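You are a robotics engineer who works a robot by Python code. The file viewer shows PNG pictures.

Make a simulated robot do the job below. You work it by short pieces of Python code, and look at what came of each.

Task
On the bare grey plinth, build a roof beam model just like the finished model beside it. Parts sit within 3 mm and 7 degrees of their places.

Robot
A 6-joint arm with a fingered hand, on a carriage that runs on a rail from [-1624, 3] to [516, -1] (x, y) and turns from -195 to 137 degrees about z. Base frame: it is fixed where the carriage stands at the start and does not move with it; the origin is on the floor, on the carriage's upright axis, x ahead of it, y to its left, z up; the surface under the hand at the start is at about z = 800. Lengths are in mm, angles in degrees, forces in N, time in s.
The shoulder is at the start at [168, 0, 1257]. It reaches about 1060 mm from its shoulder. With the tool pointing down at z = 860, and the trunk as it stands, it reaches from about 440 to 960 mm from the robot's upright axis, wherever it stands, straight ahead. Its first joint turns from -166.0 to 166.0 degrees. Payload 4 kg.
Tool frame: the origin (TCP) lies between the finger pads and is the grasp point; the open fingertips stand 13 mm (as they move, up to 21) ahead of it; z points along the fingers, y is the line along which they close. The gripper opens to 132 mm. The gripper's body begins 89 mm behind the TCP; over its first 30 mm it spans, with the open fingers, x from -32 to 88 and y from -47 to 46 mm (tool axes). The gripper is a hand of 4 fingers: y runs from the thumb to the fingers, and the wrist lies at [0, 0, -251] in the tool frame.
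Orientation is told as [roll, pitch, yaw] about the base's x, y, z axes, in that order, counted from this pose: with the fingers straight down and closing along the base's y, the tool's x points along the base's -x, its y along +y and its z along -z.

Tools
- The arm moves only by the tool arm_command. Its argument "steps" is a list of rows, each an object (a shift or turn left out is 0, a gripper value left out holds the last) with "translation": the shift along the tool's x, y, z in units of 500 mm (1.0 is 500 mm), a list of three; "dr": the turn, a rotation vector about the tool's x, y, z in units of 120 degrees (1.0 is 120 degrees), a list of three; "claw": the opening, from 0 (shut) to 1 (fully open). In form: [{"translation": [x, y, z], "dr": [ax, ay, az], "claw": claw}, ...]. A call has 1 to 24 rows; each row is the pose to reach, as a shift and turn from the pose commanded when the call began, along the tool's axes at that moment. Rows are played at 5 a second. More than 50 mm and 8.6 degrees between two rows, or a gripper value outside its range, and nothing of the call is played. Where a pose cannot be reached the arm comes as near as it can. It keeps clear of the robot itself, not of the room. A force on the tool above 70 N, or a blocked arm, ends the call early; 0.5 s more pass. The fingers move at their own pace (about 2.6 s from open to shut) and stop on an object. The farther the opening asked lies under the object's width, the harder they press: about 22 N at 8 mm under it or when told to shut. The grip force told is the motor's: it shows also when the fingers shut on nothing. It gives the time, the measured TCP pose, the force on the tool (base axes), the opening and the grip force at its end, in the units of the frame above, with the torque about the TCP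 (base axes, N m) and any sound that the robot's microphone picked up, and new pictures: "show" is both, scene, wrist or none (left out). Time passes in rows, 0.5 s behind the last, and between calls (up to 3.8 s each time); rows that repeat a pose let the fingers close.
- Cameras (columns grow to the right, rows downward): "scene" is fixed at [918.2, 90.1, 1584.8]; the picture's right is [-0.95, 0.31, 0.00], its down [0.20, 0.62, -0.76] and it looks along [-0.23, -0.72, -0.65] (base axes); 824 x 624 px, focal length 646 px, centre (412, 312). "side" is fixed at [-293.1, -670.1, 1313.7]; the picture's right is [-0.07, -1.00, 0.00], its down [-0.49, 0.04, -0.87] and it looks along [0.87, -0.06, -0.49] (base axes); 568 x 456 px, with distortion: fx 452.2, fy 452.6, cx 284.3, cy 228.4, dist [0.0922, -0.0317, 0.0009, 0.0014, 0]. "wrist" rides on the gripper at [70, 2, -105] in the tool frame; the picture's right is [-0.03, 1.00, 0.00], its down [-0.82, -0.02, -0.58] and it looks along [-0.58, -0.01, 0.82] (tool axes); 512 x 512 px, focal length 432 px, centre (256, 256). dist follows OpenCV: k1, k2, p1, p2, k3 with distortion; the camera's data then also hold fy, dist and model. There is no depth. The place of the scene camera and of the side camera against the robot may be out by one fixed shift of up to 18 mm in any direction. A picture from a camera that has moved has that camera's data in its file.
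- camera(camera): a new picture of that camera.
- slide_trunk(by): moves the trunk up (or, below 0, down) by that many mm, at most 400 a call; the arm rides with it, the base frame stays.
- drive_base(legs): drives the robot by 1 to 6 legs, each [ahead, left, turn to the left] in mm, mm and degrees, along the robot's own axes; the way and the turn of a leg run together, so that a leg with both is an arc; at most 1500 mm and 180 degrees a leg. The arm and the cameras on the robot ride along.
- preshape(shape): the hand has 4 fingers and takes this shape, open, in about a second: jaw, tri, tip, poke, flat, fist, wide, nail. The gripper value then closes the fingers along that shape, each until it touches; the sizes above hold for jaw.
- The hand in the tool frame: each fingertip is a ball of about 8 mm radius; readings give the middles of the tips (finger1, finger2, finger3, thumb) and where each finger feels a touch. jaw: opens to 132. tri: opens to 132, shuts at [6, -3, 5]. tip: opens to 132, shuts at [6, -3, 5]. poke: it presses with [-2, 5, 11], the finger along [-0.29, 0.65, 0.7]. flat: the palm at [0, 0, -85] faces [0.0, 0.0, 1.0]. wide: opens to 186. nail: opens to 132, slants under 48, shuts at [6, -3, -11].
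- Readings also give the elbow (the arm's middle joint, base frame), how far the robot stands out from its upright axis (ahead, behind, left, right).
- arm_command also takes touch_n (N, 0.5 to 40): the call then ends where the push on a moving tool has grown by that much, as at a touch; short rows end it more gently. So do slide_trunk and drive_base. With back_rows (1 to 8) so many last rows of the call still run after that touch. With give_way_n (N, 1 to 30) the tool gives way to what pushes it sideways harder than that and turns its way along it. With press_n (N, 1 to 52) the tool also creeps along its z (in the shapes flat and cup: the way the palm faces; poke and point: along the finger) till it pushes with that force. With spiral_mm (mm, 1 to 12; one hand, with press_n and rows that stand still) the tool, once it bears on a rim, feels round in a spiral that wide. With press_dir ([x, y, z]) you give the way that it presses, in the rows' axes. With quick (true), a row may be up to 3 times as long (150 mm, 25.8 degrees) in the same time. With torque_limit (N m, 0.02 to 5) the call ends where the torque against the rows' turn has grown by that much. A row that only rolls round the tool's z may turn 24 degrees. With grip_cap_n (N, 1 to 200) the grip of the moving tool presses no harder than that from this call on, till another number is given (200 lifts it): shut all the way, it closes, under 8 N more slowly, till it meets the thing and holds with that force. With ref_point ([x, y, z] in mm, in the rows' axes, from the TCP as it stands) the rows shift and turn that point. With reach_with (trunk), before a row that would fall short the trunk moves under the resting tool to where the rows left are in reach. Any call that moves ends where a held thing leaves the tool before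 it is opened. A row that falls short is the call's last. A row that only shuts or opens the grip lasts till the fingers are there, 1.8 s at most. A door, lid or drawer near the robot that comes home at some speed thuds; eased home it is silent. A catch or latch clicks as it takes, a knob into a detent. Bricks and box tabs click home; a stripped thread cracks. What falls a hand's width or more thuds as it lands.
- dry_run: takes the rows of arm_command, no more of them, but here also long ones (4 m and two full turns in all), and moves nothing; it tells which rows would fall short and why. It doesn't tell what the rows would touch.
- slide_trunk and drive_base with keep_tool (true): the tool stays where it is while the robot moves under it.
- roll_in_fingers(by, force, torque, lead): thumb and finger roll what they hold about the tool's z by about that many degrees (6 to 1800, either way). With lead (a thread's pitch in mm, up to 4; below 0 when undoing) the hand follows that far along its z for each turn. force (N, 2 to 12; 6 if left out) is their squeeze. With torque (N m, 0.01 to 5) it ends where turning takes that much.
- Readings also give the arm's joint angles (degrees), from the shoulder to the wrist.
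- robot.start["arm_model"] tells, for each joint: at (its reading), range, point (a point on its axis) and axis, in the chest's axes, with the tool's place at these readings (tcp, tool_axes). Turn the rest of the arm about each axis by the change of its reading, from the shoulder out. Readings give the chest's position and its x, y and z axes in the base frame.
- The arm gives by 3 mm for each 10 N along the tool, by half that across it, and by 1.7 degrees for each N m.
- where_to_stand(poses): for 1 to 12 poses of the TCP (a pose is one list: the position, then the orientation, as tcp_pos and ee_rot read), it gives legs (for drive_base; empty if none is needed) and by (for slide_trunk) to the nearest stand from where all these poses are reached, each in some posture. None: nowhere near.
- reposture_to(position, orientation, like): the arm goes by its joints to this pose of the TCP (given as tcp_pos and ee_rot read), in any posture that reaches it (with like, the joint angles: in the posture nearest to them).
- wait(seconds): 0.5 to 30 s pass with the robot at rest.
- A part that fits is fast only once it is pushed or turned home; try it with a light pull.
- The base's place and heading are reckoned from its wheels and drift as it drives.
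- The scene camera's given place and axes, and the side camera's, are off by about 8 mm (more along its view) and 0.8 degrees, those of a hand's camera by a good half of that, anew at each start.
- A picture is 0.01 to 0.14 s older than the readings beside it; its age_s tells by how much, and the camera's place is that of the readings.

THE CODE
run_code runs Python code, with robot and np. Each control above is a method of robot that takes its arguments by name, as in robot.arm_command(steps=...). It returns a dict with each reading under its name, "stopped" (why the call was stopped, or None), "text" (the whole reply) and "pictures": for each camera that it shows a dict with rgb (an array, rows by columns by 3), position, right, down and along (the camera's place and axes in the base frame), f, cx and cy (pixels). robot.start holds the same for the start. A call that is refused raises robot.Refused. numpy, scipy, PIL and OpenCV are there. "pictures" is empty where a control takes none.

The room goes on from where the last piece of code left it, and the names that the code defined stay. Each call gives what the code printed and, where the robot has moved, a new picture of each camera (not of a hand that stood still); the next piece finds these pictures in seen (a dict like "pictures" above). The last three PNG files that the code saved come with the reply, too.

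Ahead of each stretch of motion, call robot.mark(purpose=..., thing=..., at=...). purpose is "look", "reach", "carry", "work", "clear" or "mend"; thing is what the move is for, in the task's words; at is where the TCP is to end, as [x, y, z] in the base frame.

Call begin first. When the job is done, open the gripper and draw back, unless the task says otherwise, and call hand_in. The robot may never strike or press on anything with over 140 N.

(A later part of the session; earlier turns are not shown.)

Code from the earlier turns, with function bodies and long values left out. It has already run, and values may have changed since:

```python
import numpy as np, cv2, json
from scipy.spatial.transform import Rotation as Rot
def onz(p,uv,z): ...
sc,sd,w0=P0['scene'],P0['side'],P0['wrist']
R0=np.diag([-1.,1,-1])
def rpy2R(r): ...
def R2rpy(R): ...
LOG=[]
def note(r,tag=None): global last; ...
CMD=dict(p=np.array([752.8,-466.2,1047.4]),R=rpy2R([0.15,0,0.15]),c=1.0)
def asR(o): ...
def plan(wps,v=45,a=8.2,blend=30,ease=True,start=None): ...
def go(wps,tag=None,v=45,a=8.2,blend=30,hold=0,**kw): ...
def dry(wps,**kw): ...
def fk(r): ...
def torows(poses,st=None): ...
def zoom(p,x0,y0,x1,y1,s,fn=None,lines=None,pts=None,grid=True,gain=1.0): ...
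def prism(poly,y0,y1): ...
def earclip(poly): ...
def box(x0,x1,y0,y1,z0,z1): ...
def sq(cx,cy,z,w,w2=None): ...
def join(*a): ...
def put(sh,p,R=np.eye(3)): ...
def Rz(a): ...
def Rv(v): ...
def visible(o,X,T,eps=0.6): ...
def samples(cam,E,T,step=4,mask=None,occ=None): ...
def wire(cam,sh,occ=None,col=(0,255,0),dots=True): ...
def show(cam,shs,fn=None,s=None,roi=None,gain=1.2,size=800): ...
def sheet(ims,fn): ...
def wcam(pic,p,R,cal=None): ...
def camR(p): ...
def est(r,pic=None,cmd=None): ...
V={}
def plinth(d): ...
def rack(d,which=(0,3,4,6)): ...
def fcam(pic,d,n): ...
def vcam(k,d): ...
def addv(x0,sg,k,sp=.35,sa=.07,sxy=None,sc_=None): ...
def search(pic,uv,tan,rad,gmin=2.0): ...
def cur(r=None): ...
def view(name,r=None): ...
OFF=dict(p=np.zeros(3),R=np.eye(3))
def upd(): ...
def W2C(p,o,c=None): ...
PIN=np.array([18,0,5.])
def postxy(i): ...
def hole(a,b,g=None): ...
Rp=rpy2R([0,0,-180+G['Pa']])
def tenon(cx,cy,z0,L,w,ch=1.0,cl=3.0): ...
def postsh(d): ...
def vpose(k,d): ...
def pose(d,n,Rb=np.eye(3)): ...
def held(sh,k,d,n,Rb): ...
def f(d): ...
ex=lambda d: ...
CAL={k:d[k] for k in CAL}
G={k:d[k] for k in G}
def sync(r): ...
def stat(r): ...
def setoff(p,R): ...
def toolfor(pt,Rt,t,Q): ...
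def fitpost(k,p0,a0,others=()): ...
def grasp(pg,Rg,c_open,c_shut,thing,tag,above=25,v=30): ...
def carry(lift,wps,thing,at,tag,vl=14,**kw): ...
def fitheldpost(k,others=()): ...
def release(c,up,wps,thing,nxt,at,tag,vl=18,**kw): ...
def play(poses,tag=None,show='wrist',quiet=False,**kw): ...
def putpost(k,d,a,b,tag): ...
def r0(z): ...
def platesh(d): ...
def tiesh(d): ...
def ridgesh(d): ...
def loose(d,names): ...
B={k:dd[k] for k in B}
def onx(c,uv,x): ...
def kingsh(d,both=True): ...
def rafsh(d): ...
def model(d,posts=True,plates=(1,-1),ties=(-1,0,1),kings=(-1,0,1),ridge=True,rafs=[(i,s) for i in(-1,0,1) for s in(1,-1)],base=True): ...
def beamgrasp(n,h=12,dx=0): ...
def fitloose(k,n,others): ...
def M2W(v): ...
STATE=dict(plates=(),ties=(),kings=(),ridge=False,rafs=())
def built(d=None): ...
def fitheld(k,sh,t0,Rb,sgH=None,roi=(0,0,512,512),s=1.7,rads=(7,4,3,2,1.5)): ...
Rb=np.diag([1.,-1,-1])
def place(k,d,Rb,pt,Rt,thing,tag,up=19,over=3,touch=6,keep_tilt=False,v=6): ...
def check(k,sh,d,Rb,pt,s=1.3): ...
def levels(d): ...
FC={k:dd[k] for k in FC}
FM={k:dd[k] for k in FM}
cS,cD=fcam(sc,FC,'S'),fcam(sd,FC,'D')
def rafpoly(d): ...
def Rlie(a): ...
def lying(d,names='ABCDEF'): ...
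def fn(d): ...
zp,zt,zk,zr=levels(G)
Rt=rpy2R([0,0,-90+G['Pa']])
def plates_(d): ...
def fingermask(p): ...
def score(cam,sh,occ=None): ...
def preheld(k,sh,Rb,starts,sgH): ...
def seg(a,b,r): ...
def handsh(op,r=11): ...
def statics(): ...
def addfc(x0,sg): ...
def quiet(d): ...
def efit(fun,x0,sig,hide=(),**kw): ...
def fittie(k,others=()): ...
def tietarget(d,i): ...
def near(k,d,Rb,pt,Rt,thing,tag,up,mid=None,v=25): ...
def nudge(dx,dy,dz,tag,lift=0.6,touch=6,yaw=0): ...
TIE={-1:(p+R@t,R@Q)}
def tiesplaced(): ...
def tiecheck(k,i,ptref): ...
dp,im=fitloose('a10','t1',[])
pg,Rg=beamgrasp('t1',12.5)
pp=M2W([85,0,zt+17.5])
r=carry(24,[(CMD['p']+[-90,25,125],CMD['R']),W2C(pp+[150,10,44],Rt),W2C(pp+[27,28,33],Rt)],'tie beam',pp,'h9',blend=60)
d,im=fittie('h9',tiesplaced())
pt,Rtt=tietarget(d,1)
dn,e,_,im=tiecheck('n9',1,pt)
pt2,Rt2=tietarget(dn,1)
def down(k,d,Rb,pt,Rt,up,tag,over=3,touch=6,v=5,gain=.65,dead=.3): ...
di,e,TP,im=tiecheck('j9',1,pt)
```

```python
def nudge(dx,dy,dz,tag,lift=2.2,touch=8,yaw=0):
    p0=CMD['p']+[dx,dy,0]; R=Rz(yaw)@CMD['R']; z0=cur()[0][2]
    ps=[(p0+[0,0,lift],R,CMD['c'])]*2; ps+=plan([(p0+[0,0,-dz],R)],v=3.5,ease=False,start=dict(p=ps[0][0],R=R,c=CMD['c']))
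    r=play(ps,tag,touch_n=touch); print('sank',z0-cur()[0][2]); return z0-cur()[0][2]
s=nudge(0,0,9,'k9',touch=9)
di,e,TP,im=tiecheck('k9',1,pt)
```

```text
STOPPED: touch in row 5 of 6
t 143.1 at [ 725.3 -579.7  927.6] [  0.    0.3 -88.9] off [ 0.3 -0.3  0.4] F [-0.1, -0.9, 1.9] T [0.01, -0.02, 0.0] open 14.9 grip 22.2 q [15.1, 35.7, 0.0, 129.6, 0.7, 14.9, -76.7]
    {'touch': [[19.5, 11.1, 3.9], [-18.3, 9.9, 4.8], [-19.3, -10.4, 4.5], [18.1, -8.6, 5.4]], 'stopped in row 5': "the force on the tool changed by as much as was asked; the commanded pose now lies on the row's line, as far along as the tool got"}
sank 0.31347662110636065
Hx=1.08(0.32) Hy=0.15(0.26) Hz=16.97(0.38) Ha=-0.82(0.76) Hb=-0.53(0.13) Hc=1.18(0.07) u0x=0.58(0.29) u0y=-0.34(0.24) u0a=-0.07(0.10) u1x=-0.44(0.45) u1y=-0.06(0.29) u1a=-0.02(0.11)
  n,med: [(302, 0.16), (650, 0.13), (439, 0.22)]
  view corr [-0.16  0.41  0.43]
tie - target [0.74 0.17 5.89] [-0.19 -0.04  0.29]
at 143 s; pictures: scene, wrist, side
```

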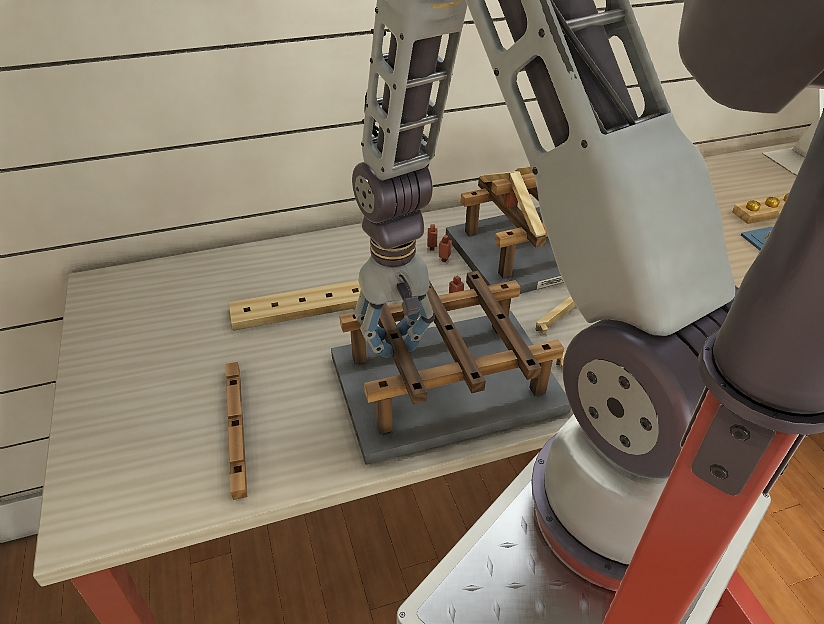

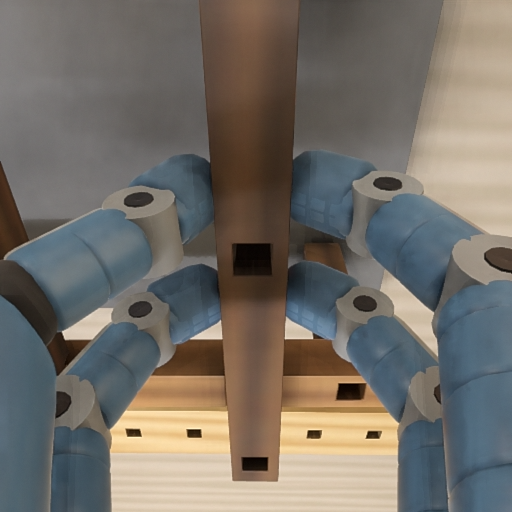

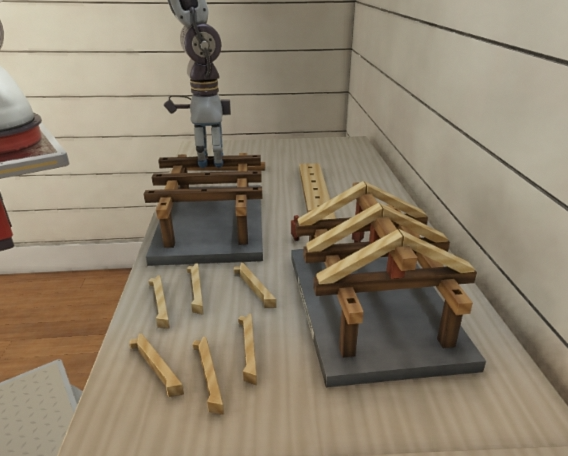

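```python
s=nudge(-.75,-.15,9,'l9',touch=9)
di,e,TP,im=tiecheck('l9',1,pt)
```

```text
STOPPED: touch in row 5 of 6
t 144.7 at [ 723.5 -579.1  926.9] [ -0.    0.5 -88.9] off [-0.7  0.5  0.4] F [-0.8, -0.3, 0.3] T [0.06, 0.02, 0.03] open 14.9 grip 21.9 q [15.3, 35.8, 0.0, 129.6, 0.5, 15.1, -76.7]
    {'touch': [[18.8, 9.8, 3.5], [-18.0, 9.8, 4.8], [-19.0, -10.0, 4.0], [17.6, -9.2, 5.4]], 'stopped in row 5': "the force on the tool changed by as much as was asked; the commanded pose now lies on the row's line, as far along as the tool got"}
sank 0.6476658388207852
Hx=1.21(0.33) Hy=0.15(0.24) Hz=17.00(0.38) Ha=-0.47(0.73) Hb=-0.10(0.13) Hc=1.10(0.07) u0x=0.40(0.29) u0y=-0.14(0.31) u0a=-0.01(0.10) u1x=-0.46(0.47) u1y=-0.05(0.30) u1a=-0.03(0.11)
  n,med: [(292, 0.16), (653, 0.14), (438, 0.22)]
  view corr [ 0.15 -0.11  0.7 ]
tie - target [-0.71  0.42  5.48] [0.41 0.02 0.42]
at 145 s; pictures: scene, wrist, side
```

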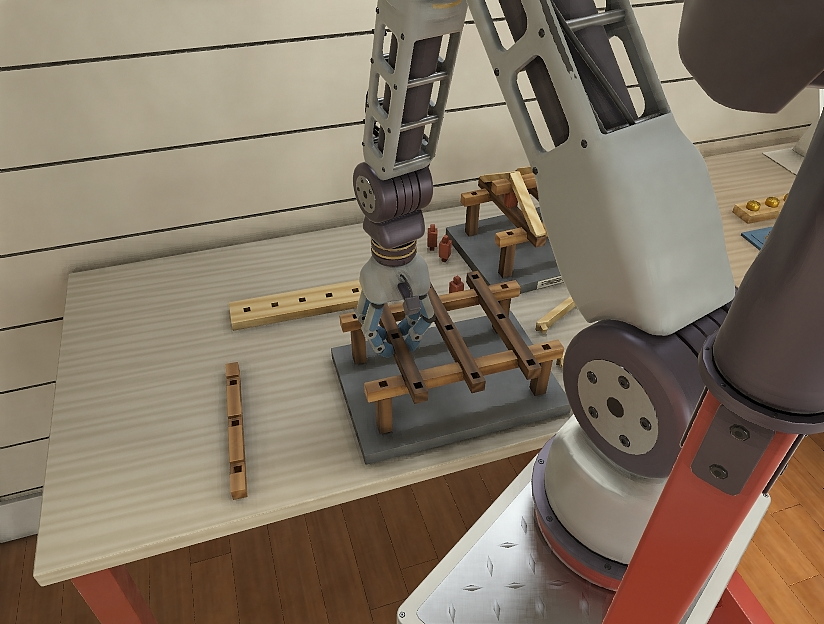

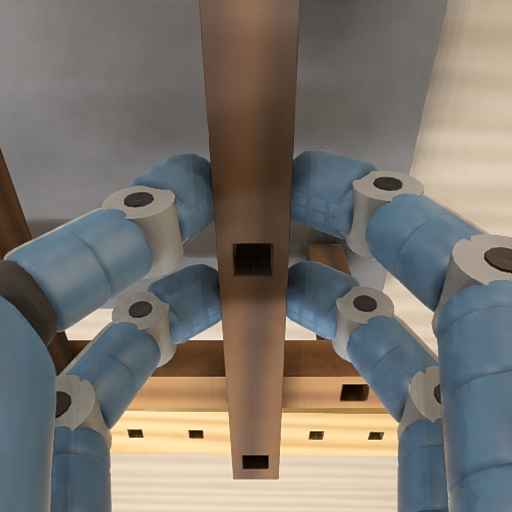

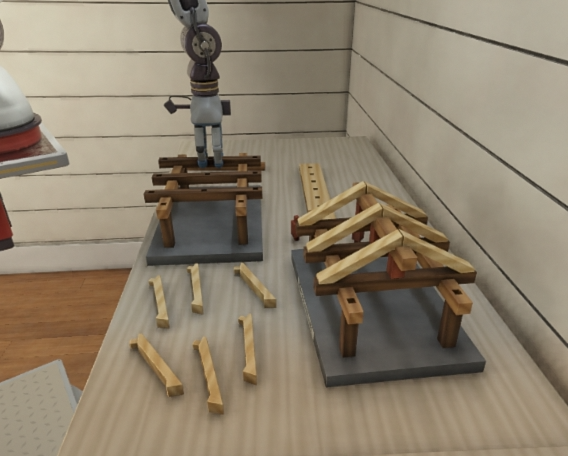

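```python
def pressplay(poses,tag,**kw):
    st=CMD['p'].copy(); z0=cur()[0]
    r=robot.arm_command(steps=torows(poses),show='wrist',**kw); note(r,tag)
    p,R=cur(); CMD.update(p=np.array(poses[-1][0]),R=poses[-1][1],c=poses[-1][2]); 
    ax=R[:,2] if 'press_dir' not in kw else R@np.array(kw['press_dir'])/np.linalg.norm(kw['press_dir'])
    CMD['p']=CMD['p']+ax*((p-OFF['p']-CMD['p'])@ax); LOG[-1]['cmd']=dict(CMD)
    print(r['stopped']); stat(r); print('moved',p-z0); return r
piv=CMD['p']+[0,-75,0]; ps=[]
for a in (0,-.3,-.6,-.8,-.8,-.8,-.6,-.6,-.6): ps.append((piv+Rz(a*.7)@(CMD['p']-piv),Rz(a)@CMD['R'],CMD['c']))
r=pressplay(ps,'m9',press_n=3)
di,e,TP,im=tiecheck('m9',1,pt)
```

```text
None
t 146.7 at [ 724.7 -579.7  926.4] [ -0.    0.7 -89.3] off [-0.1 -0.1  0.4] F [-1.4, -0.6, 1.6] T [0.16, 0.04, 0.08] open 14.9 grip 22.0 q [15.2, 36.0, 0.0, 129.3, 0.7, 15.3, -76.4]
    {'mean force': [-1.24, 0.33, 2.2], 'touch': [[18.1, 10.1, 5.1], [-17.2, 9.6, 4.4], [-17.5, -10.0, 4.0], [18.7, -9.7, 4.3]]}
moved [ 1.18 -0.62 -0.59]
Hx=1.24(0.31) Hy=0.18(0.24) Hz=17.06(0.37) Ha=-0.45(0.72) Hb=0.61(0.12) Hc=0.85(0.07) u0x=0.34(0.28) u0y=-0.37(0.31) u0a=-0.05(0.11) u1x=-0.16(0.44) u1y=-0.16(0.30) u1a=-0.02(0.11)
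  n,med: [(293, 0.2), (650, 0.14), (436, 0.23)]
  view corr [-0.43  0.24  0.31]
tie - target [-0.13  0.35  4.45] [1.37 0.01 0.44]
at 147 s; pictures: scene, wrist, side
```

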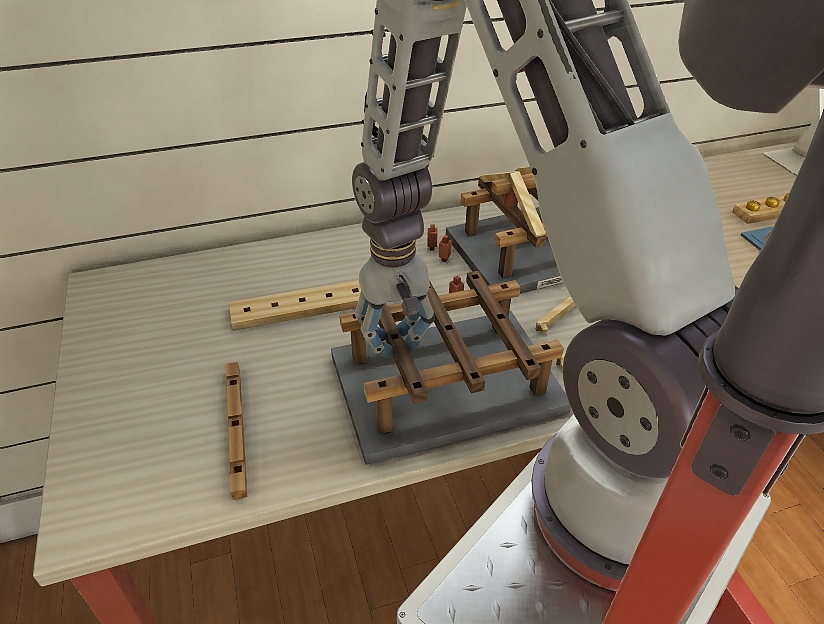

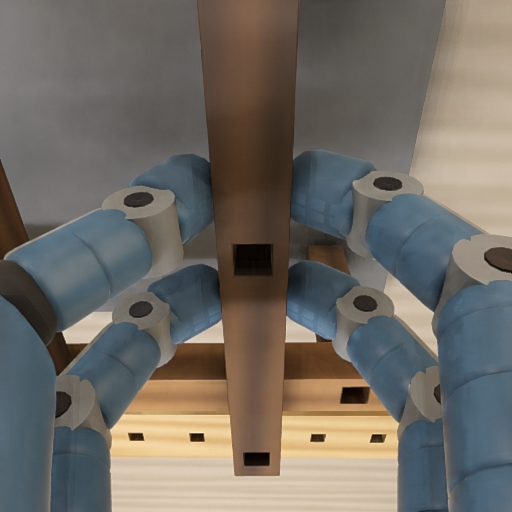

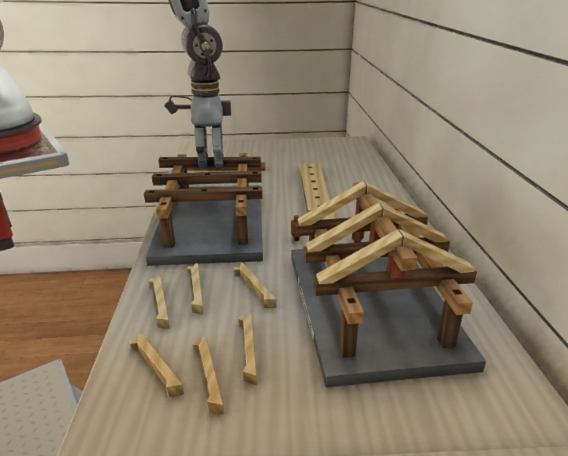

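```python
p0=CMD['p'].copy(); z0=cur()[0][2]
ps=[(p0+[0,0,z],CMD['R'],CMD['c']) for z in(.8,1.4,1.8,1.8,-1,-3.5,-6,-7.5)]
r=play(ps,'o9',touch_n=9); print('sank',z0-cur()[0][2])
di,e,TP,im=tiecheck('o9',1,pt)
```

```text
STOPPED: touch in row 8 of 8
t 148.7 at [ 724.2 -579.8  925.1] [ -0.    1.1 -89.3] off [-0.6 -0.2  0.4] F [-0.1, -0.8, 1.9] T [0.16, -0.03, 0.01] open 15.5 grip 21.8 q [15.3, 36.2, 0.0, 129.1, 1.0, 15.6, -76.8]
    {'touch': [[18.9, 11.5, 4.7], [-18.3, 10.0, 4.8], [-19.3, -10.5, 4.5], [18.1, -8.5, 4.4]], 'stopped in row 8': "the force on the tool changed by as much as was asked; the commanded pose now lies on the row's line, as far along as the tool got"}
sank 1.279826972109845
Hx=1.34(0.32) Hy=0.17(0.25) Hz=16.88(0.37) Ha=-0.04(0.74) Hb=0.99(0.12) Hc=1.02(0.07) u0x=0.31(0.28) u0y=-0.25(0.30) u0a=-0.03(0.10) u1x=-0.33(0.45) u1y=-0.06(0.30) u1a=-0.01(0.11)
  n,med: [(303, 0.19), (650, 0.12), (437, 0.23)]
  view corr [-0.34  0.19  0.45]
tie - target [-0.5   0.32  3.51] [2.08 0.05 0.2 ]
at 149 s; pictures: scene, wrist, side
```

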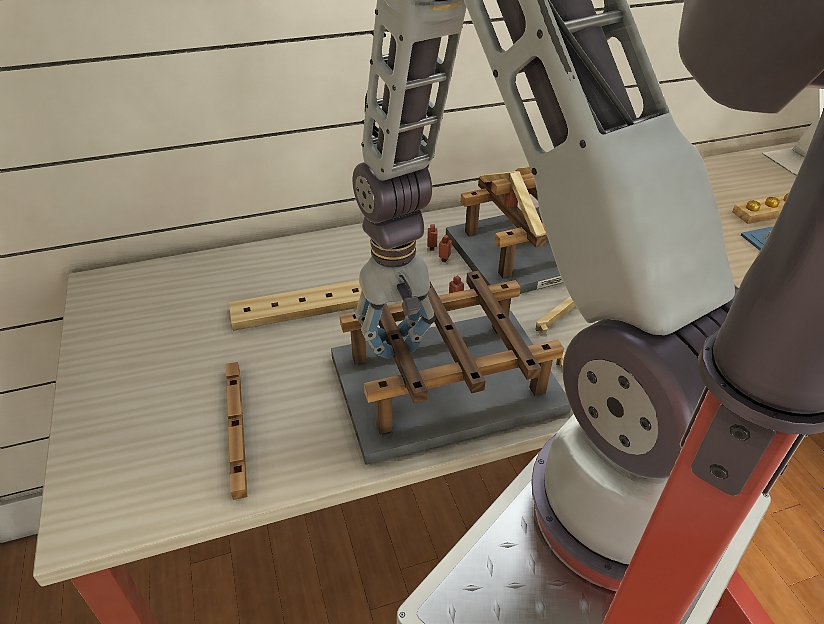

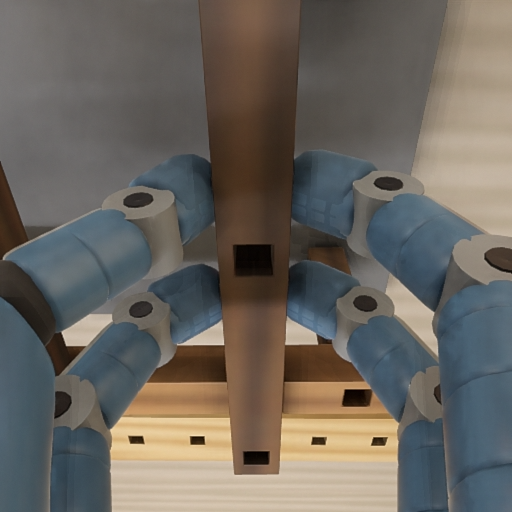

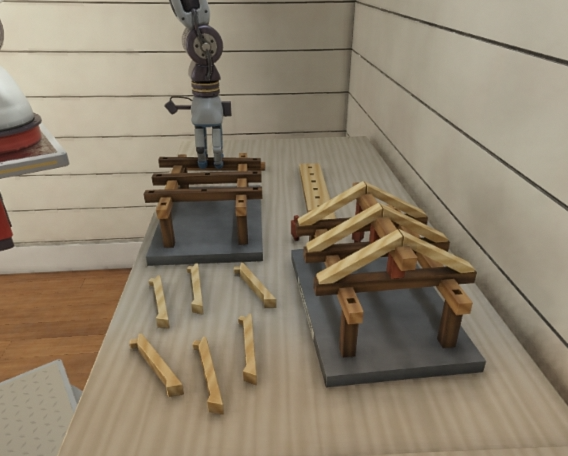

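```python
piv=CMD['p']+[0,-75,0]; p0=CMD['p'].copy(); Rs=CMD['R'].copy(); z0=cur()[0][2]
ps=[(piv+Rz(a)@(p0-piv)+[0,-.15,z],Rz(a)@Rs,CMD['c']) for a,z in((-.35,.2),(-.7,.3),(-1.0,.3),(-1.2,.3),(-1.2,.3))]
r=play(ps,'p9'); print('sank',z0-cur()[0][2])
di,e,TP,im=tiecheck('p9',1,pt)
```

```text
t 149.7 at [ 724.6 -580.4  925.2] [ -0.1   0.1 -90.4] off [-1.8 -0.6  0.2] F [0.1, 0.2, -1.1] T [0.01, -0.01, 0.06] open 15.5 grip 22.2 q [15.0, 36.0, 0.0, 129.6, -0.2, 14.4, -74.2]
    {'touch': [[18.8, 11.0, 3.6], [-18.0, 10.5, 5.3], [-18.2, -10.2, 3.6], [17.7, -9.1, 5.4]]}
sank -0.08132282662882062
Hx=1.38(0.34) Hy=0.24(0.24) Hz=16.71(0.40) Ha=-0.29(0.72) Hb=0.29(0.13) Hc=0.90(0.07) u0x=-0.10(0.32) u0y=-0.35(0.30) u0a=-0.03(0.10) u1x=0.59(0.46) u1y=-0.26(0.30) u1a=-0.05(0.11)
  n,med: [(286, 0.22), (650, 0.2), (437, 0.23)]
  view corr [0.21 0.18 0.11]
tie - target [ 0.37 -0.45  3.39] [ 0.39  0.08 -0.25]
at 150 s; pictures: scene, wrist, side
```

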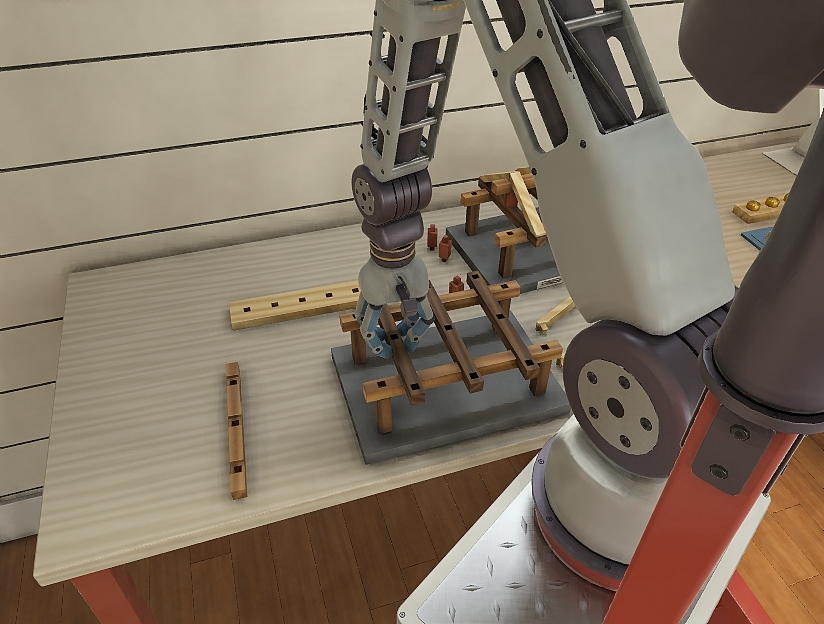

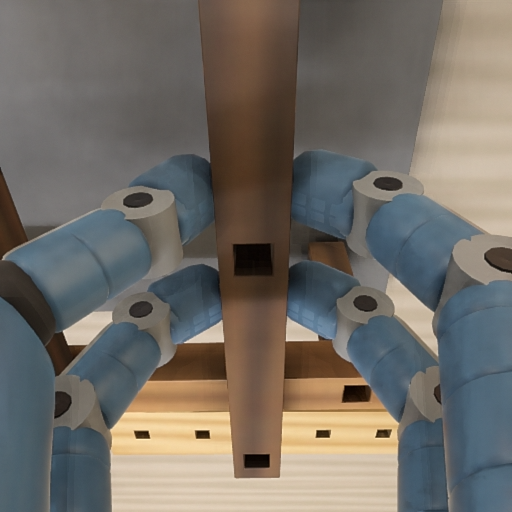

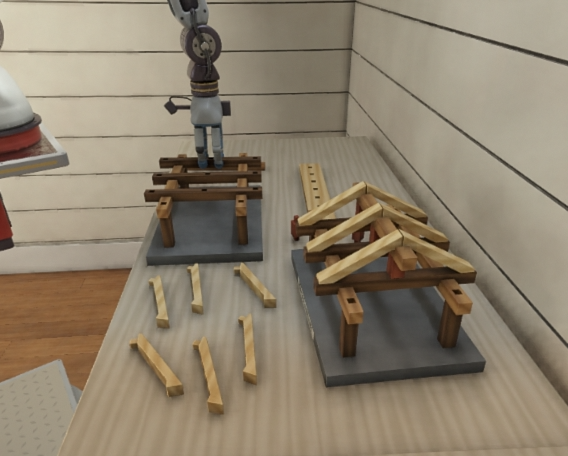

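```python
ps=[(piv+Rz(a)@(p0-piv)+[0,.1,z],Rz(a)@Rs,CMD['c']) for a,z in((-.9,-1),(-.6,-2.5),(-.5,-4),(-.5,-5.2))]
r=play(ps,'q9',touch_n=10)
di,e,TP,im=tiecheck('q9',1,pt); sheet(im[1:],'a.png')
```

```text
t 150.8 at [ 725.6 -580.4  921.8] [ -0.1   0.  -89.9] off [ 0.2 -1.   2.3] F [-0.3, 0.8, 5.7] T [-0.05, 0.01, 0.02] open 15.5 grip 21.9 q [15.0, 36.6, 0.0, 129.6, -0.2, 13.8, -74.6]
    {'touch': [[19.4, 10.7, 3.6], [-18.1, 10.0, 4.7], [-18.7, -10.3, 4.4], [17.8, -8.8, 4.9]]}
Hx=1.14(0.38) Hy=0.16(0.25) Hz=16.74(0.44) Ha=-0.20(0.73) Hb=-0.15(0.15) Hc=1.03(0.08) u0x=0.35(0.29) u0y=-0.44(0.30) u0a=-0.07(0.10) u1x=0.33(0.44) u1y=-0.17(0.30) u1a=-0.04(0.11)
  n,med: [(303, 0.22), (652, 0.19), (441, 0.23)]
  view corr [-0.55  0.38  0.15]
tie - target [ 0.49 -0.53  0.03] [-0.08  0.13 -0.19]
at 151 s; pictures: scene, wrist, side, a.png
```

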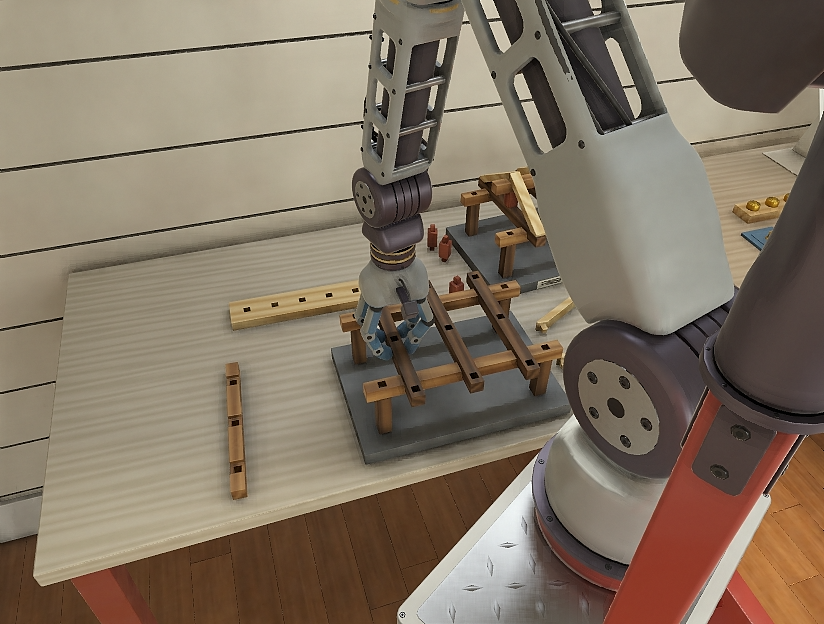

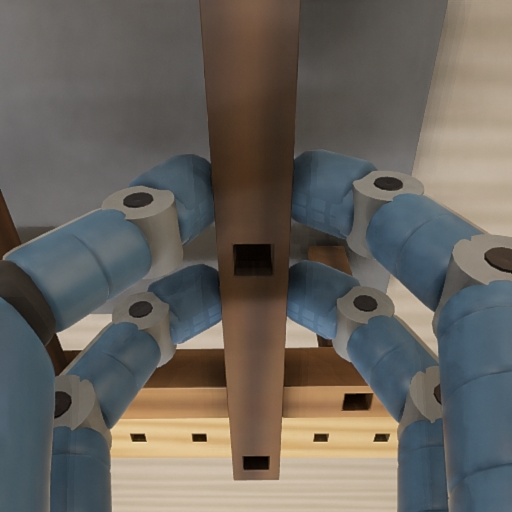

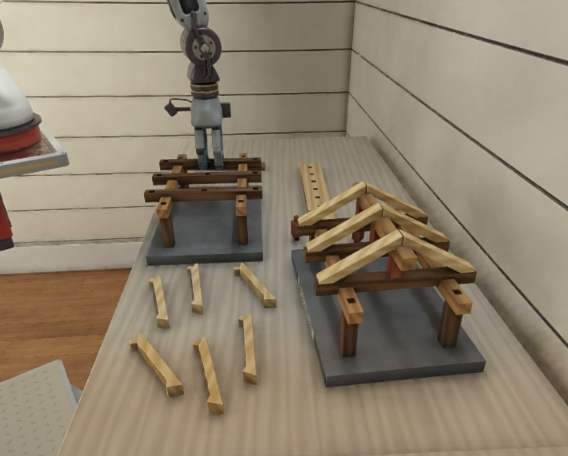

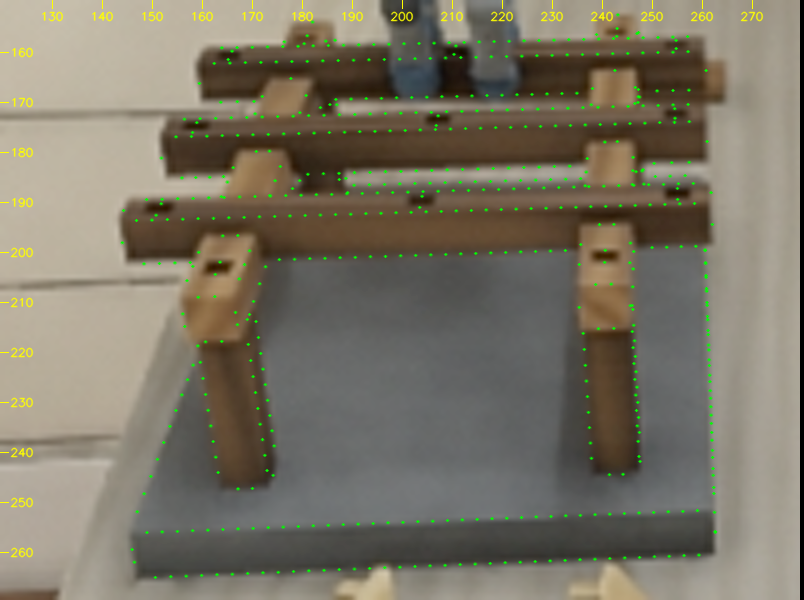

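```python
TIE[1]=TP; STATE['ties']=(-1,0,1)
a,b=statics()
x0={**G,**FC}; sg=dict(Px=2,Py=2,Pa=.5); sg.update({k:(.5 if k[1] in 'xyz' else .03) for k in FC})
fmsh=put(model(G),[FM['Fx'],FM['Fy'],FM['Fz']],FM['Fa']); rk=rack(G,()); bt=built()[1]
for nm,(aa,bb) in dict(start=(sc,sd),now=(a,b)).items():
    oc=bt if nm=='now' else np.zeros((0,3,3))
    dd=efit(lambda d:[(fcam(aa,d,'S'),join(plinth(d),rk),oc),(fcam(bb,d,'D'),join(plinth(d),fmsh),oc)],x0,sg,rads=(3,2,1.5))
KP={}
for n,uv in dict(k1=(431.7,249),k2=(444,260),k3=(455.3,301.5)).items():
    q=onz(cS,uv,802); KP.update({n+'x':q[0],n+'y':q[1],n+'a':0}); print(q)
def kings(d,names=('k1','k2','k3')):
    sh=kingsh(d); return join(*[put(sh,[d[n+'x'],d[n+'y'],d['TZ']+d['kbl']],d[n+'a']) for n in names])
cs=[wcam(*V[k]) for k in('a3','a4','h7','w4')]+[cS]
for n in('k1','k2','k3'):
    best=None
    for a0 in range(-45,45,15):
        x0={**G,**KP}; x0[n+'a']=a0; fn=lambda d:[(c,kings(d,[n])) for c in cs]
        dd=efit(fn,x0,{n+'x':3,n+'y':3,n+'a':10},rads=(5,3,2),verbose=False); s_=sum(score(c,kings(dd,[n])) for c in (cs[0],cs[1],cs[4]))
        if best is None or s_>best[0]: best=(s_,dd)
    KP={k:best[1][k] for k in KP}
sg={k:(2 if k[-1]!='a' else 5) for k in KP}; sg.update(kw=1,kh=2,ktl=2,kbl=2)
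dd=efit(lambda d:[(c,kings(d)) for c in cs],{**G,**KP},sg,rads=(3,2,1.5))
sheet([show(cs[0],kings(dd),size=900),show(cS,kings(dd),size=500)],'a.png')
```

```text
Px=639.22(0.49) Py=-577.34(0.37) Pa=-0.80(0.13) 
  n,med: [(409, 0.13), (1004, 0.22)]
Px=639.07(0.56) Py=-577.46(0.43) Pa=-0.84(0.18) 
  n,med: [(272, 0.16), (975, 0.22)]
[ 534.8  -936.88  802.  ]
[ 523.97 -893.15  802.  ]
[ 549.59 -764.1   802.  ]
kw=19.44(0.14) kh=33.23(0.28) ktl=13.51(0.28) kbl=12.60(0.25) k1x=534.63(0.21) k1y=-938.83(0.19) k1a=-18.60(1.26) k2x=523.65(0.18) k2y=-893.65(0.15) k2a=-40.10(1.02) k3x=549.75(0.23) k3y=-764.82(0.14) k3a=15.66(1.69)
  n,med: [(168, 0.29), (181, 0.55), (94, 0.22), (74, 0.25), (46, 0.2)]
at 151 s; pictures: a.png
```

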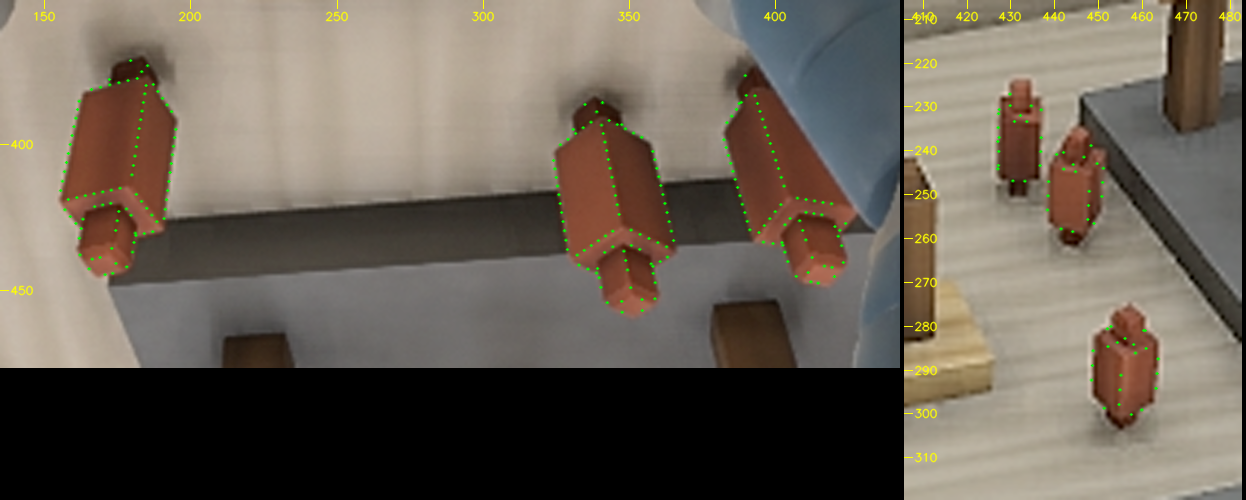

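```python
from scipy.spatial import cKDTree
KP={k:dd[k] for k in KP}; G.update(kw=19.44,kh=33.4,ktl=13.3,kbl=12.8,kg=.9); zp,zt,zk,zr=levels(G); print(zp,zt,zk,zr)
def cloud(sh,h=2.0):
    out=[]
    for a,b,c in sh[1]:
        L=[np.linalg.norm(b-c),np.linalg.norm(a-c),np.linalg.norm(a-b)]; k=int(np.argmax(L)); o,p,q=[(a,b,c),(b,c,a),(c,a,b)][k]
        n1=max(1,int(np.linalg.norm(p-o)/h)); n2=max(1,int(np.linalg.norm(q-o)/h)); u,v=np.meshgrid(np.linspace(0,1,n1+1),np.linspace(0,1,n2+1)); m=u+v<=1.0001
        out.append(o+np.outer(u[m],p-o)+np.outer(v[m],q-o))
    return np.vstack(out)
def handballs(op,op2=None):
    B_=[]
    for sx,o in((18,op),(-18,op if op2 is None else op2)):
        y=o/2+8
        for s in(-1,1):
            P=np.array([(sx,s*y,5),(sx,s*(y+15.5-.08*y),-12),(sx,s*(35.5+.5*y),-42),(sx,s*31,-82)],float)
            for i in range(3):
                for t in np.linspace(0,1,9): B_.append(np.r_[P[i]+(P[i+1]-P[i])*t,(8+2*t) if i==0 else 10.5,0 if i==0 else 1])
    for z in np.arange(-95,-150,-10):
        for x in(-23,0,23):
            for y in(-35,-17,0,17,35): B_.append([x,y,z,13,2])
    for z in np.arange(-180,-262,-20): B_.append([0,0,z,48,3])
    for q in((70,2,-112),(75,2,-122),(50,2,-122),(-38,0,-100),(-38,0,-118)): B_.append(np.r_[q,19 if q[0]>0 else 14,4])
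    return np.array(B_)
def clear(tree,p,R,op,op2=None,parts=False):
    b=handballs(op,op2); dist=tree.query(b[:,:3]@R.T+p)[0]-b[:,3]
    return [round(float(dist[b[:,4]==k].min()),1) for k in range(5)]
fmc=cloud(put(model(G),[FM['Fx'],FM['Fy'],FM['Fz']],FM['Fa']),3); rkc=cloud(rack(G,()),3)
def kinggrasp(n,da=0,lean=0,h=22):
    R=Rz(KP[n+'a']+da)@Rv([0,lean,0])@rpy2R([0,0,180]); return np.array([KP[n+'x'],KP[n+'y'],G['TZ']+G['kbl']+h])-R@PIN,R
for n,oth in (('k3',['k1','k2']),('k2',['k1']),('k1',[])):
    tr=cKDTree(np.vstack([fmc,rkc,cloud(built(),3)]+([cloud(kings({**G,**KP},oth))] if oth else [])))
    for da in(0,90):
        for lean in(0,12):
            p,R=kinggrasp(n,da,lean); print(n,da,lean,R2rpy(R),np.min([clear(tr,p+[0,0,z],R,34) for z in range(0,150,10)],0))
```

```text
75.57078339477268 83.57078339477268 103.37078339477267 137.67078339477268
k3 0 0 [   0.      0.   -164.34] [24.5 15.5 24.9 75.  26.2]
k3 0 12 [   0.    -12.   -164.34] [23.4 12.  18.5 68.1 35.2]
k3 90 0 [  0.     0.   -74.34] [14.3 25.6 42.4 82.6 16.2]
k3 90 12 [  0.   -12.   -74.34] [20.7 28.4 27.1 60.5 -0.3]
k2 0 0 [  0.    0.  139.9] [ 5.7  9.9 18.1 30.2 23.7]
k2 0 12 [  0.  -12.  139.9] [13.2  4.  22.4 61.  40.4]
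k2 90 0 [   0.     0.  -130.1] [-8.1 -7.  13.6 38.2 14.2]
k2 90 12 [   0.   -12.  -130.1] [-9.2 -9.7 28.9 53.8 31.9]
k1 0 0 [  0.    0.  161.4] [ 6.3  9.3 11.5 54.7 12.7]
k1 0 12 [  0.  -12.  161.4] [12.2 15.1 31.3 83.5 31.6]
k1 90 0 [   0.     0.  -108.6] [ 8.3  0.  16.4 70.  52.1]
k1 90 12 [   0.   -12.  -108.6] [ 7.  -2.7 20.5 66.6 50.5]
at 151 s; pictures: none, as the robot has not moved
```

```python
OFF['p'][2]=0
pg,Rg=kinggrasp('k3',h=23)
r=release(.26,26,[(CMD['p']+[-5,-10,42],CMD['R']),W2C([600,-715,965],[0,0,-150],.26),W2C(pg+[0,-5,90],Rg,.26),W2C(pg+[0,0,52],Rg,.26)],'tie beam','king post',pg,'a11'); view('a11')
def fitking(k,n):
    c=wcam(*V[k]); fn=lambda d:[(c,kings(d,[n]))]
    d=efit(fn,{**G,**KP},{n+'x':3,n+'y':3,n+'a':4,'TZ':.4},rads=(9,6,3,2,1.5)); 
    for a in 'xya': KP[n+a]=d[n+a]
    return show(c,fn(d)[0][1],size=450)
sheet([fitking('a11','k3')],'a.png')
```

```text
t 156.3 at [ 532.2 -770.3  893.5] [   0.2    0.  -164.2] off [-0.9 -0.9  0.2] F [-0.5, 0.8, 0.0] T [0.01, 0.01, -0.02] open 33.5 grip 0.1 q [38.5, 52.0, 0.0, 95.7, 0.2, 32.1, -24.2]
TZ=800.53(0.37) k3x=549.91(0.14) k3y=-764.99(0.09) k3a=15.89(0.67)
  n,med: [(94, 0.28)]
at 156 s; pictures: scene, wrist, side, a.png
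```

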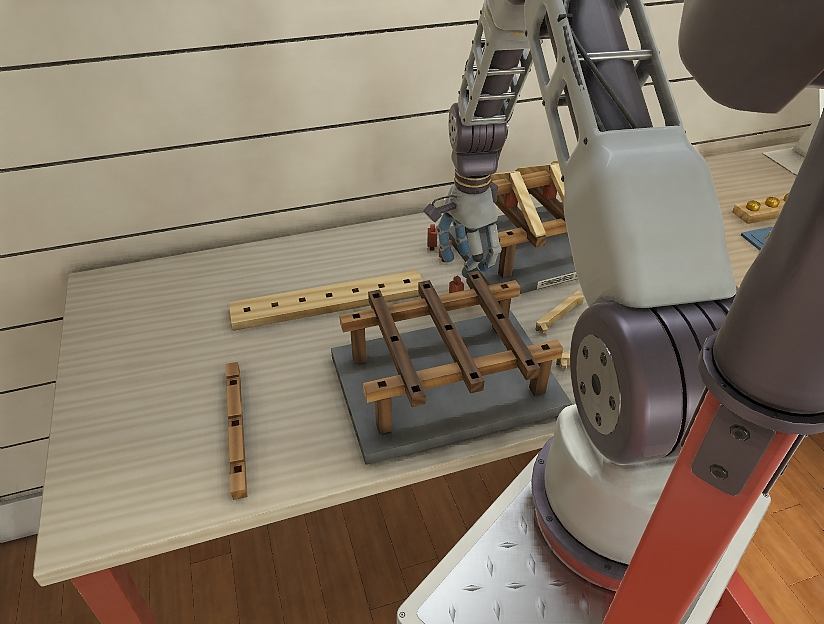

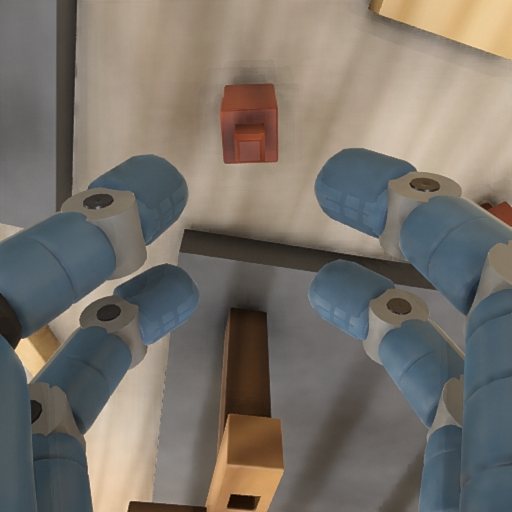

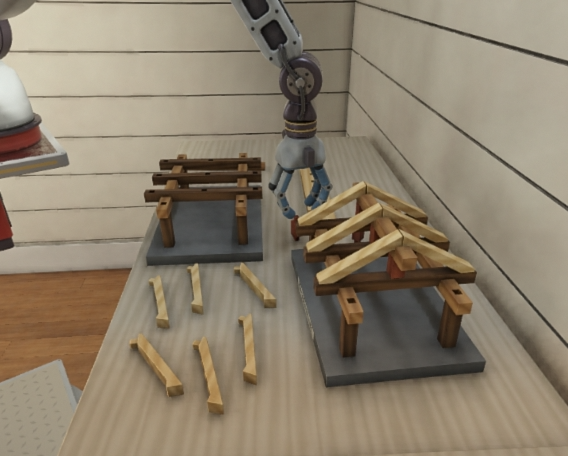

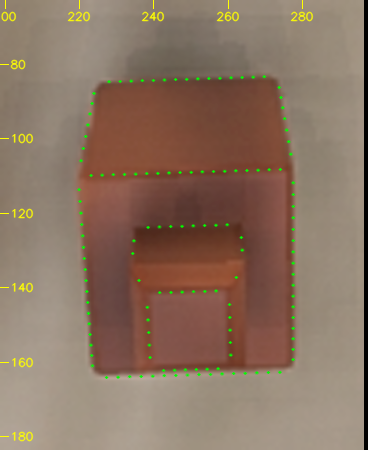

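```python
def tiesfit(d): 
    ps=tiesh(G); return join(*[put(ps,M2W([i*85+d['v%dx'%(i+1)],d['v%dy'%(i+1)],zt]),G['Pa']+90+d['v%da'%(i+1)]) for i in(-1,0,1)])
TO={'v%d%s'%(j,a):0 for j in range(3) for a in 'xya'}
def tiept(d,i,s=0): return M2W([i*85+d['v%dx'%(i+1)],d['v%dy'%(i+1)],zk])+Rz(G['Pa']+d['v%da'%(i+1)])@[0,s,0]
def fitonties(k,sh,t0,Rb,sgH,others=(),static=True,starts=None,op=14,rads=(6,4,2.5,1.5)):
    x0={**CAL,**TO,'Hx':t0[0],'Hy':t0[1],'Hz':t0[2],'Ha':0,'Hb':0,'Hc':0}
    if starts: x0.update(preheld(k,sh,Rb,starts,sgH))
    sg=dict(sgH); addv(x0,sg,k,sp=.6,sxy=.6,sa=.1); sg.update({k_:(.25 if k_[-1]=='a' else .6) for k_ in TO})
    bs=join(put(model(G,**{**STATE,'ties':()}),[G['Px'],G['Py'],G['Pz']],G['Pa']),*others)
    if static: addfc(x0,sg); a,b=statics(); oc=put(handsh(op),*V[k][1:])[1]
    def fn(d):
        s=join(bs,tiesfit(d),held(sh,k,d,'H',Rb)); return [(vcam(k,d),s)]+([(fcam(a,d,'S'),s,oc),(fcam(b,d,'D'),s,oc)] if static else [])
    d=efit(fn,x0,sg,rads=rads,step=5); print('  view corr',vpose(k,d)[0]-V[k][1]); o=fn(d)
    return d,show(o[0][0],o[0][1],roi=(0,0,512,512),s=1.6,gain=1.3)
def kingcarry(n,i,tag):
    upd(); pg,Rg=kinggrasp(n,h=23)
    r=grasp(pg,Rg,.25,.05,'king post','g'+tag,v=22); assert r.get('touch') and r['touch'][0] and r['touch'][3]
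    pp=M2W([i*85,0,zk+23])-Rp@PIN; top=np.r_[cur()[0][:2],985]; v=pp-top; v[2]=0; v/=np.linalg.norm(v)
    r=carry(20,[W2C(top-[0,0,40]+v*4,Rg),W2C(top+v*45,Rg),W2C(pp+[-32,-50,34],Rp),W2C(pp+[-22,0,27],Rp)],'king post',pp,'h'+tag,vl=10,blend=40); view('h'+tag)
    return fitonties('h'+tag,kingsh(G),[18,0,28],R0,dict(Hx=2,Hy=2,Hz=.8,Ha=2,Hb=2,Hc=2))
d,im=kingcarry('k3',1,'10'); sheet([im],'a.png')
```

```text
t 158.6 at [ 533.5 -769.7  841.5] [   0.2    0.1 -164.2] off [-0.  -0.7  0.4] F [0.0, 0.1, 0.4] T [0.01, -0.01, 0.02] open 13.0 grip 20.0 q [38.4, 57.6, 0.0, 94.1, 0.3, 28.1, -24.2]
    {'touch': [[18.6, 11.0, 5.2], None, None, [18.3, -9.0, 4.8]]}
t 161.5 at [ 685.7 -576.9  981.3] [  0.   -0.  179.1] off [0.2 0.2 1.6] F [0.2, 0.2, -0.2] T [-0.02, 0.03, 0.02] open 12.6 grip 15.9 q [20.3, 27.4, 0.0, 131.8, -0.2, 20.8, 11.1]
    {'touch': [[18.5, 10.9, 4.3], None, None, [18.7, -9.9, 4.3]]}
v0x=0.14(0.19) v0y=-0.04(0.27) v0a=-0.05(0.14) v1x=0.17(0.13) v1y=0.11(0.25) v1a=0.02(0.08) v2x=0.13(0.10) v2y=0.01(0.16) v2a=-0.11(0.07) Hx=17.88(0.20) Hy=0.34(0.19) Hz=28.00(0.53) Ha=0.55(0.28) Hb=0.30(0.28) Hc=0.08(0.81) 
  n,med: [(682, 0.24), (609, 0.15), (363, 0.25)]
  view corr [-0.61  0.38  0.08]
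at 161 s; pictures: scene, wrist, side, a.png
```

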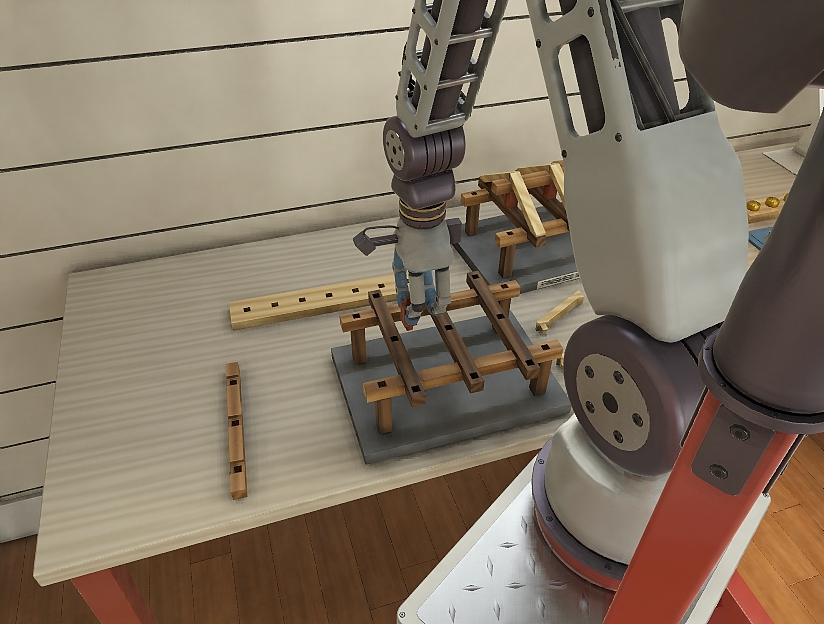

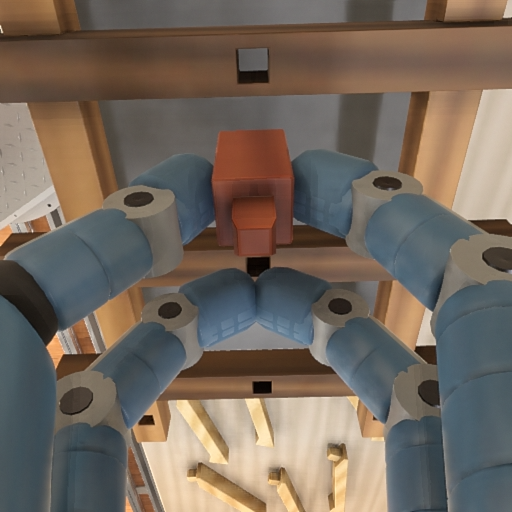

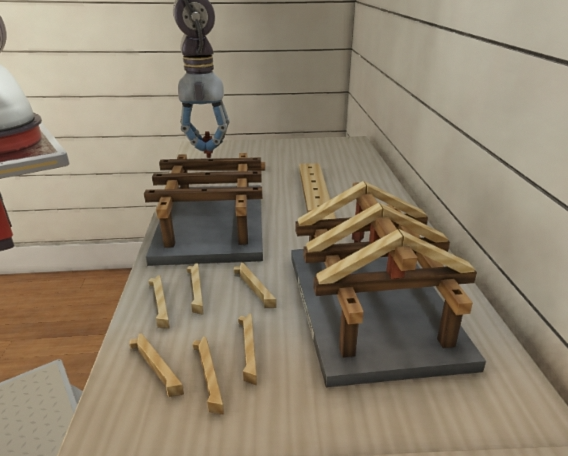

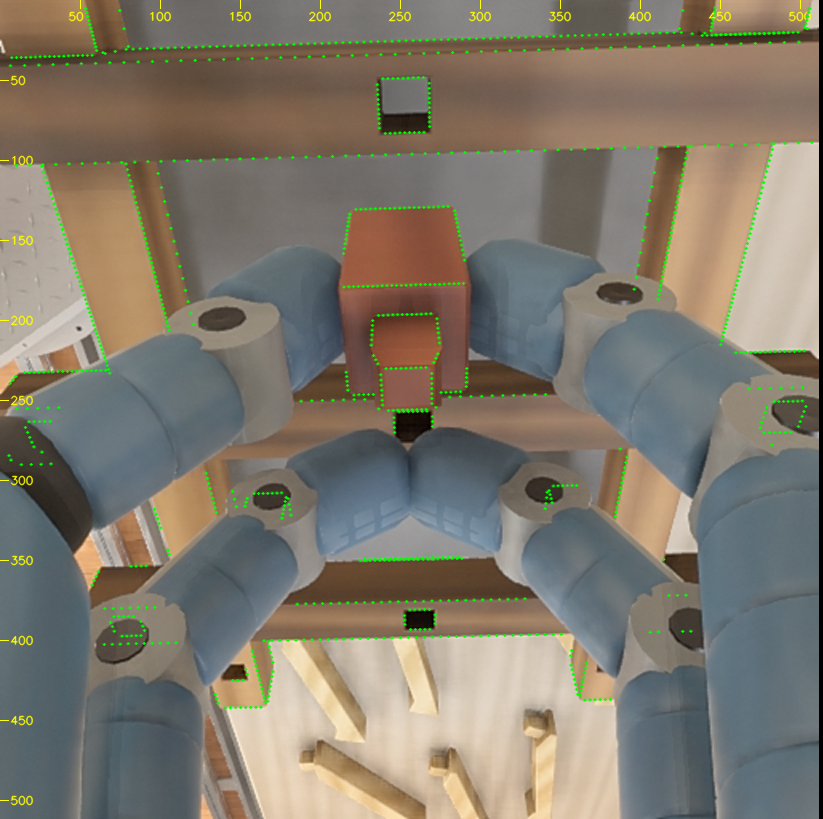

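```python
def putking(k,d,i,tag):
    p,R=vpose(k,d); setoff(p,R); t,Q=pose(d,'H',R0); pT=tiept(d,i)-R@(t+Q@[0,0,-8])-[0,0,8]
    robot.mark(purpose='carry',thing='king post',at=pT.round(1).tolist())
    r=play(plan([W2C(pT+[0,0,22],R),W2C(pT+[0,0,-3],R)],v=6,blend=8),tag,touch_n=6); e=cur()[0]-pT; print('end err',e); return e
def tokingpost(n,tag):
    pg,Rg=kinggrasp(n,h=23); Rm=Rot.from_matrix(np.array([Rg,CMD['R']])).mean().as_matrix()
    r=release(.27,34,[(CMD['p']+[-5,-15,46],CMD['R']),W2C([pg[0]+45,-790,985],Rm,.25),W2C(pg+[8,4,110],Rg,.25),W2C(pg+[0,0,52],Rg,.25)],'king post','king post',pg,tag); view(tag)
    return fitking(tag,n)
e=putking('h10',d,1,'i10'); assert abs(e[2])<2.5
STATE['kings']=(1,)
sheet([tokingpost('k2','a12')],'a.png')
```

```text
STOPPED: touch in row 10 of 10
t 164.1 at [ 707.1 -577.6  953.1] [ -0.1   0.1 179.1] off [-0.   0.6  1.6] F [0.1, 0.4, 3.1] T [0.03, -0.04, 0.03] open 12.6 grip 16.1 q [17.4, 31.7, 0.0, 131.0, 0.1, 17.4, 13.6]
    {'touch': [[18.0, 10.9, 4.3], None, None, [19.1, -7.8, 4.9]], 'stopped in row 10': "the force on the tool changed by as much as was asked; the commanded pose now lies on the row's line, as far along as the tool got"}
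end err [0.34 0.02 0.19]
t 168.6 at [ 509.4 -884.4  893.8] [ -0.1  -0.  139.9] off [-0.9 -1.8  2.2] F [0.0, 0.2, 0.0] T [0.0, 0.04, 0.02] open 32.9 grip 0.1 q [38.9, 64.4, 0.0, 66.1, 0.0, 49.6, 31.4]
TZ=800.57(0.37) k2x=524.05(0.12) k2y=-893.40(0.13) k2a=-40.96(0.74)
  n,med: [(97, 0.43)]
at 169 s; pictures: scene, wrist, side, a.png
```

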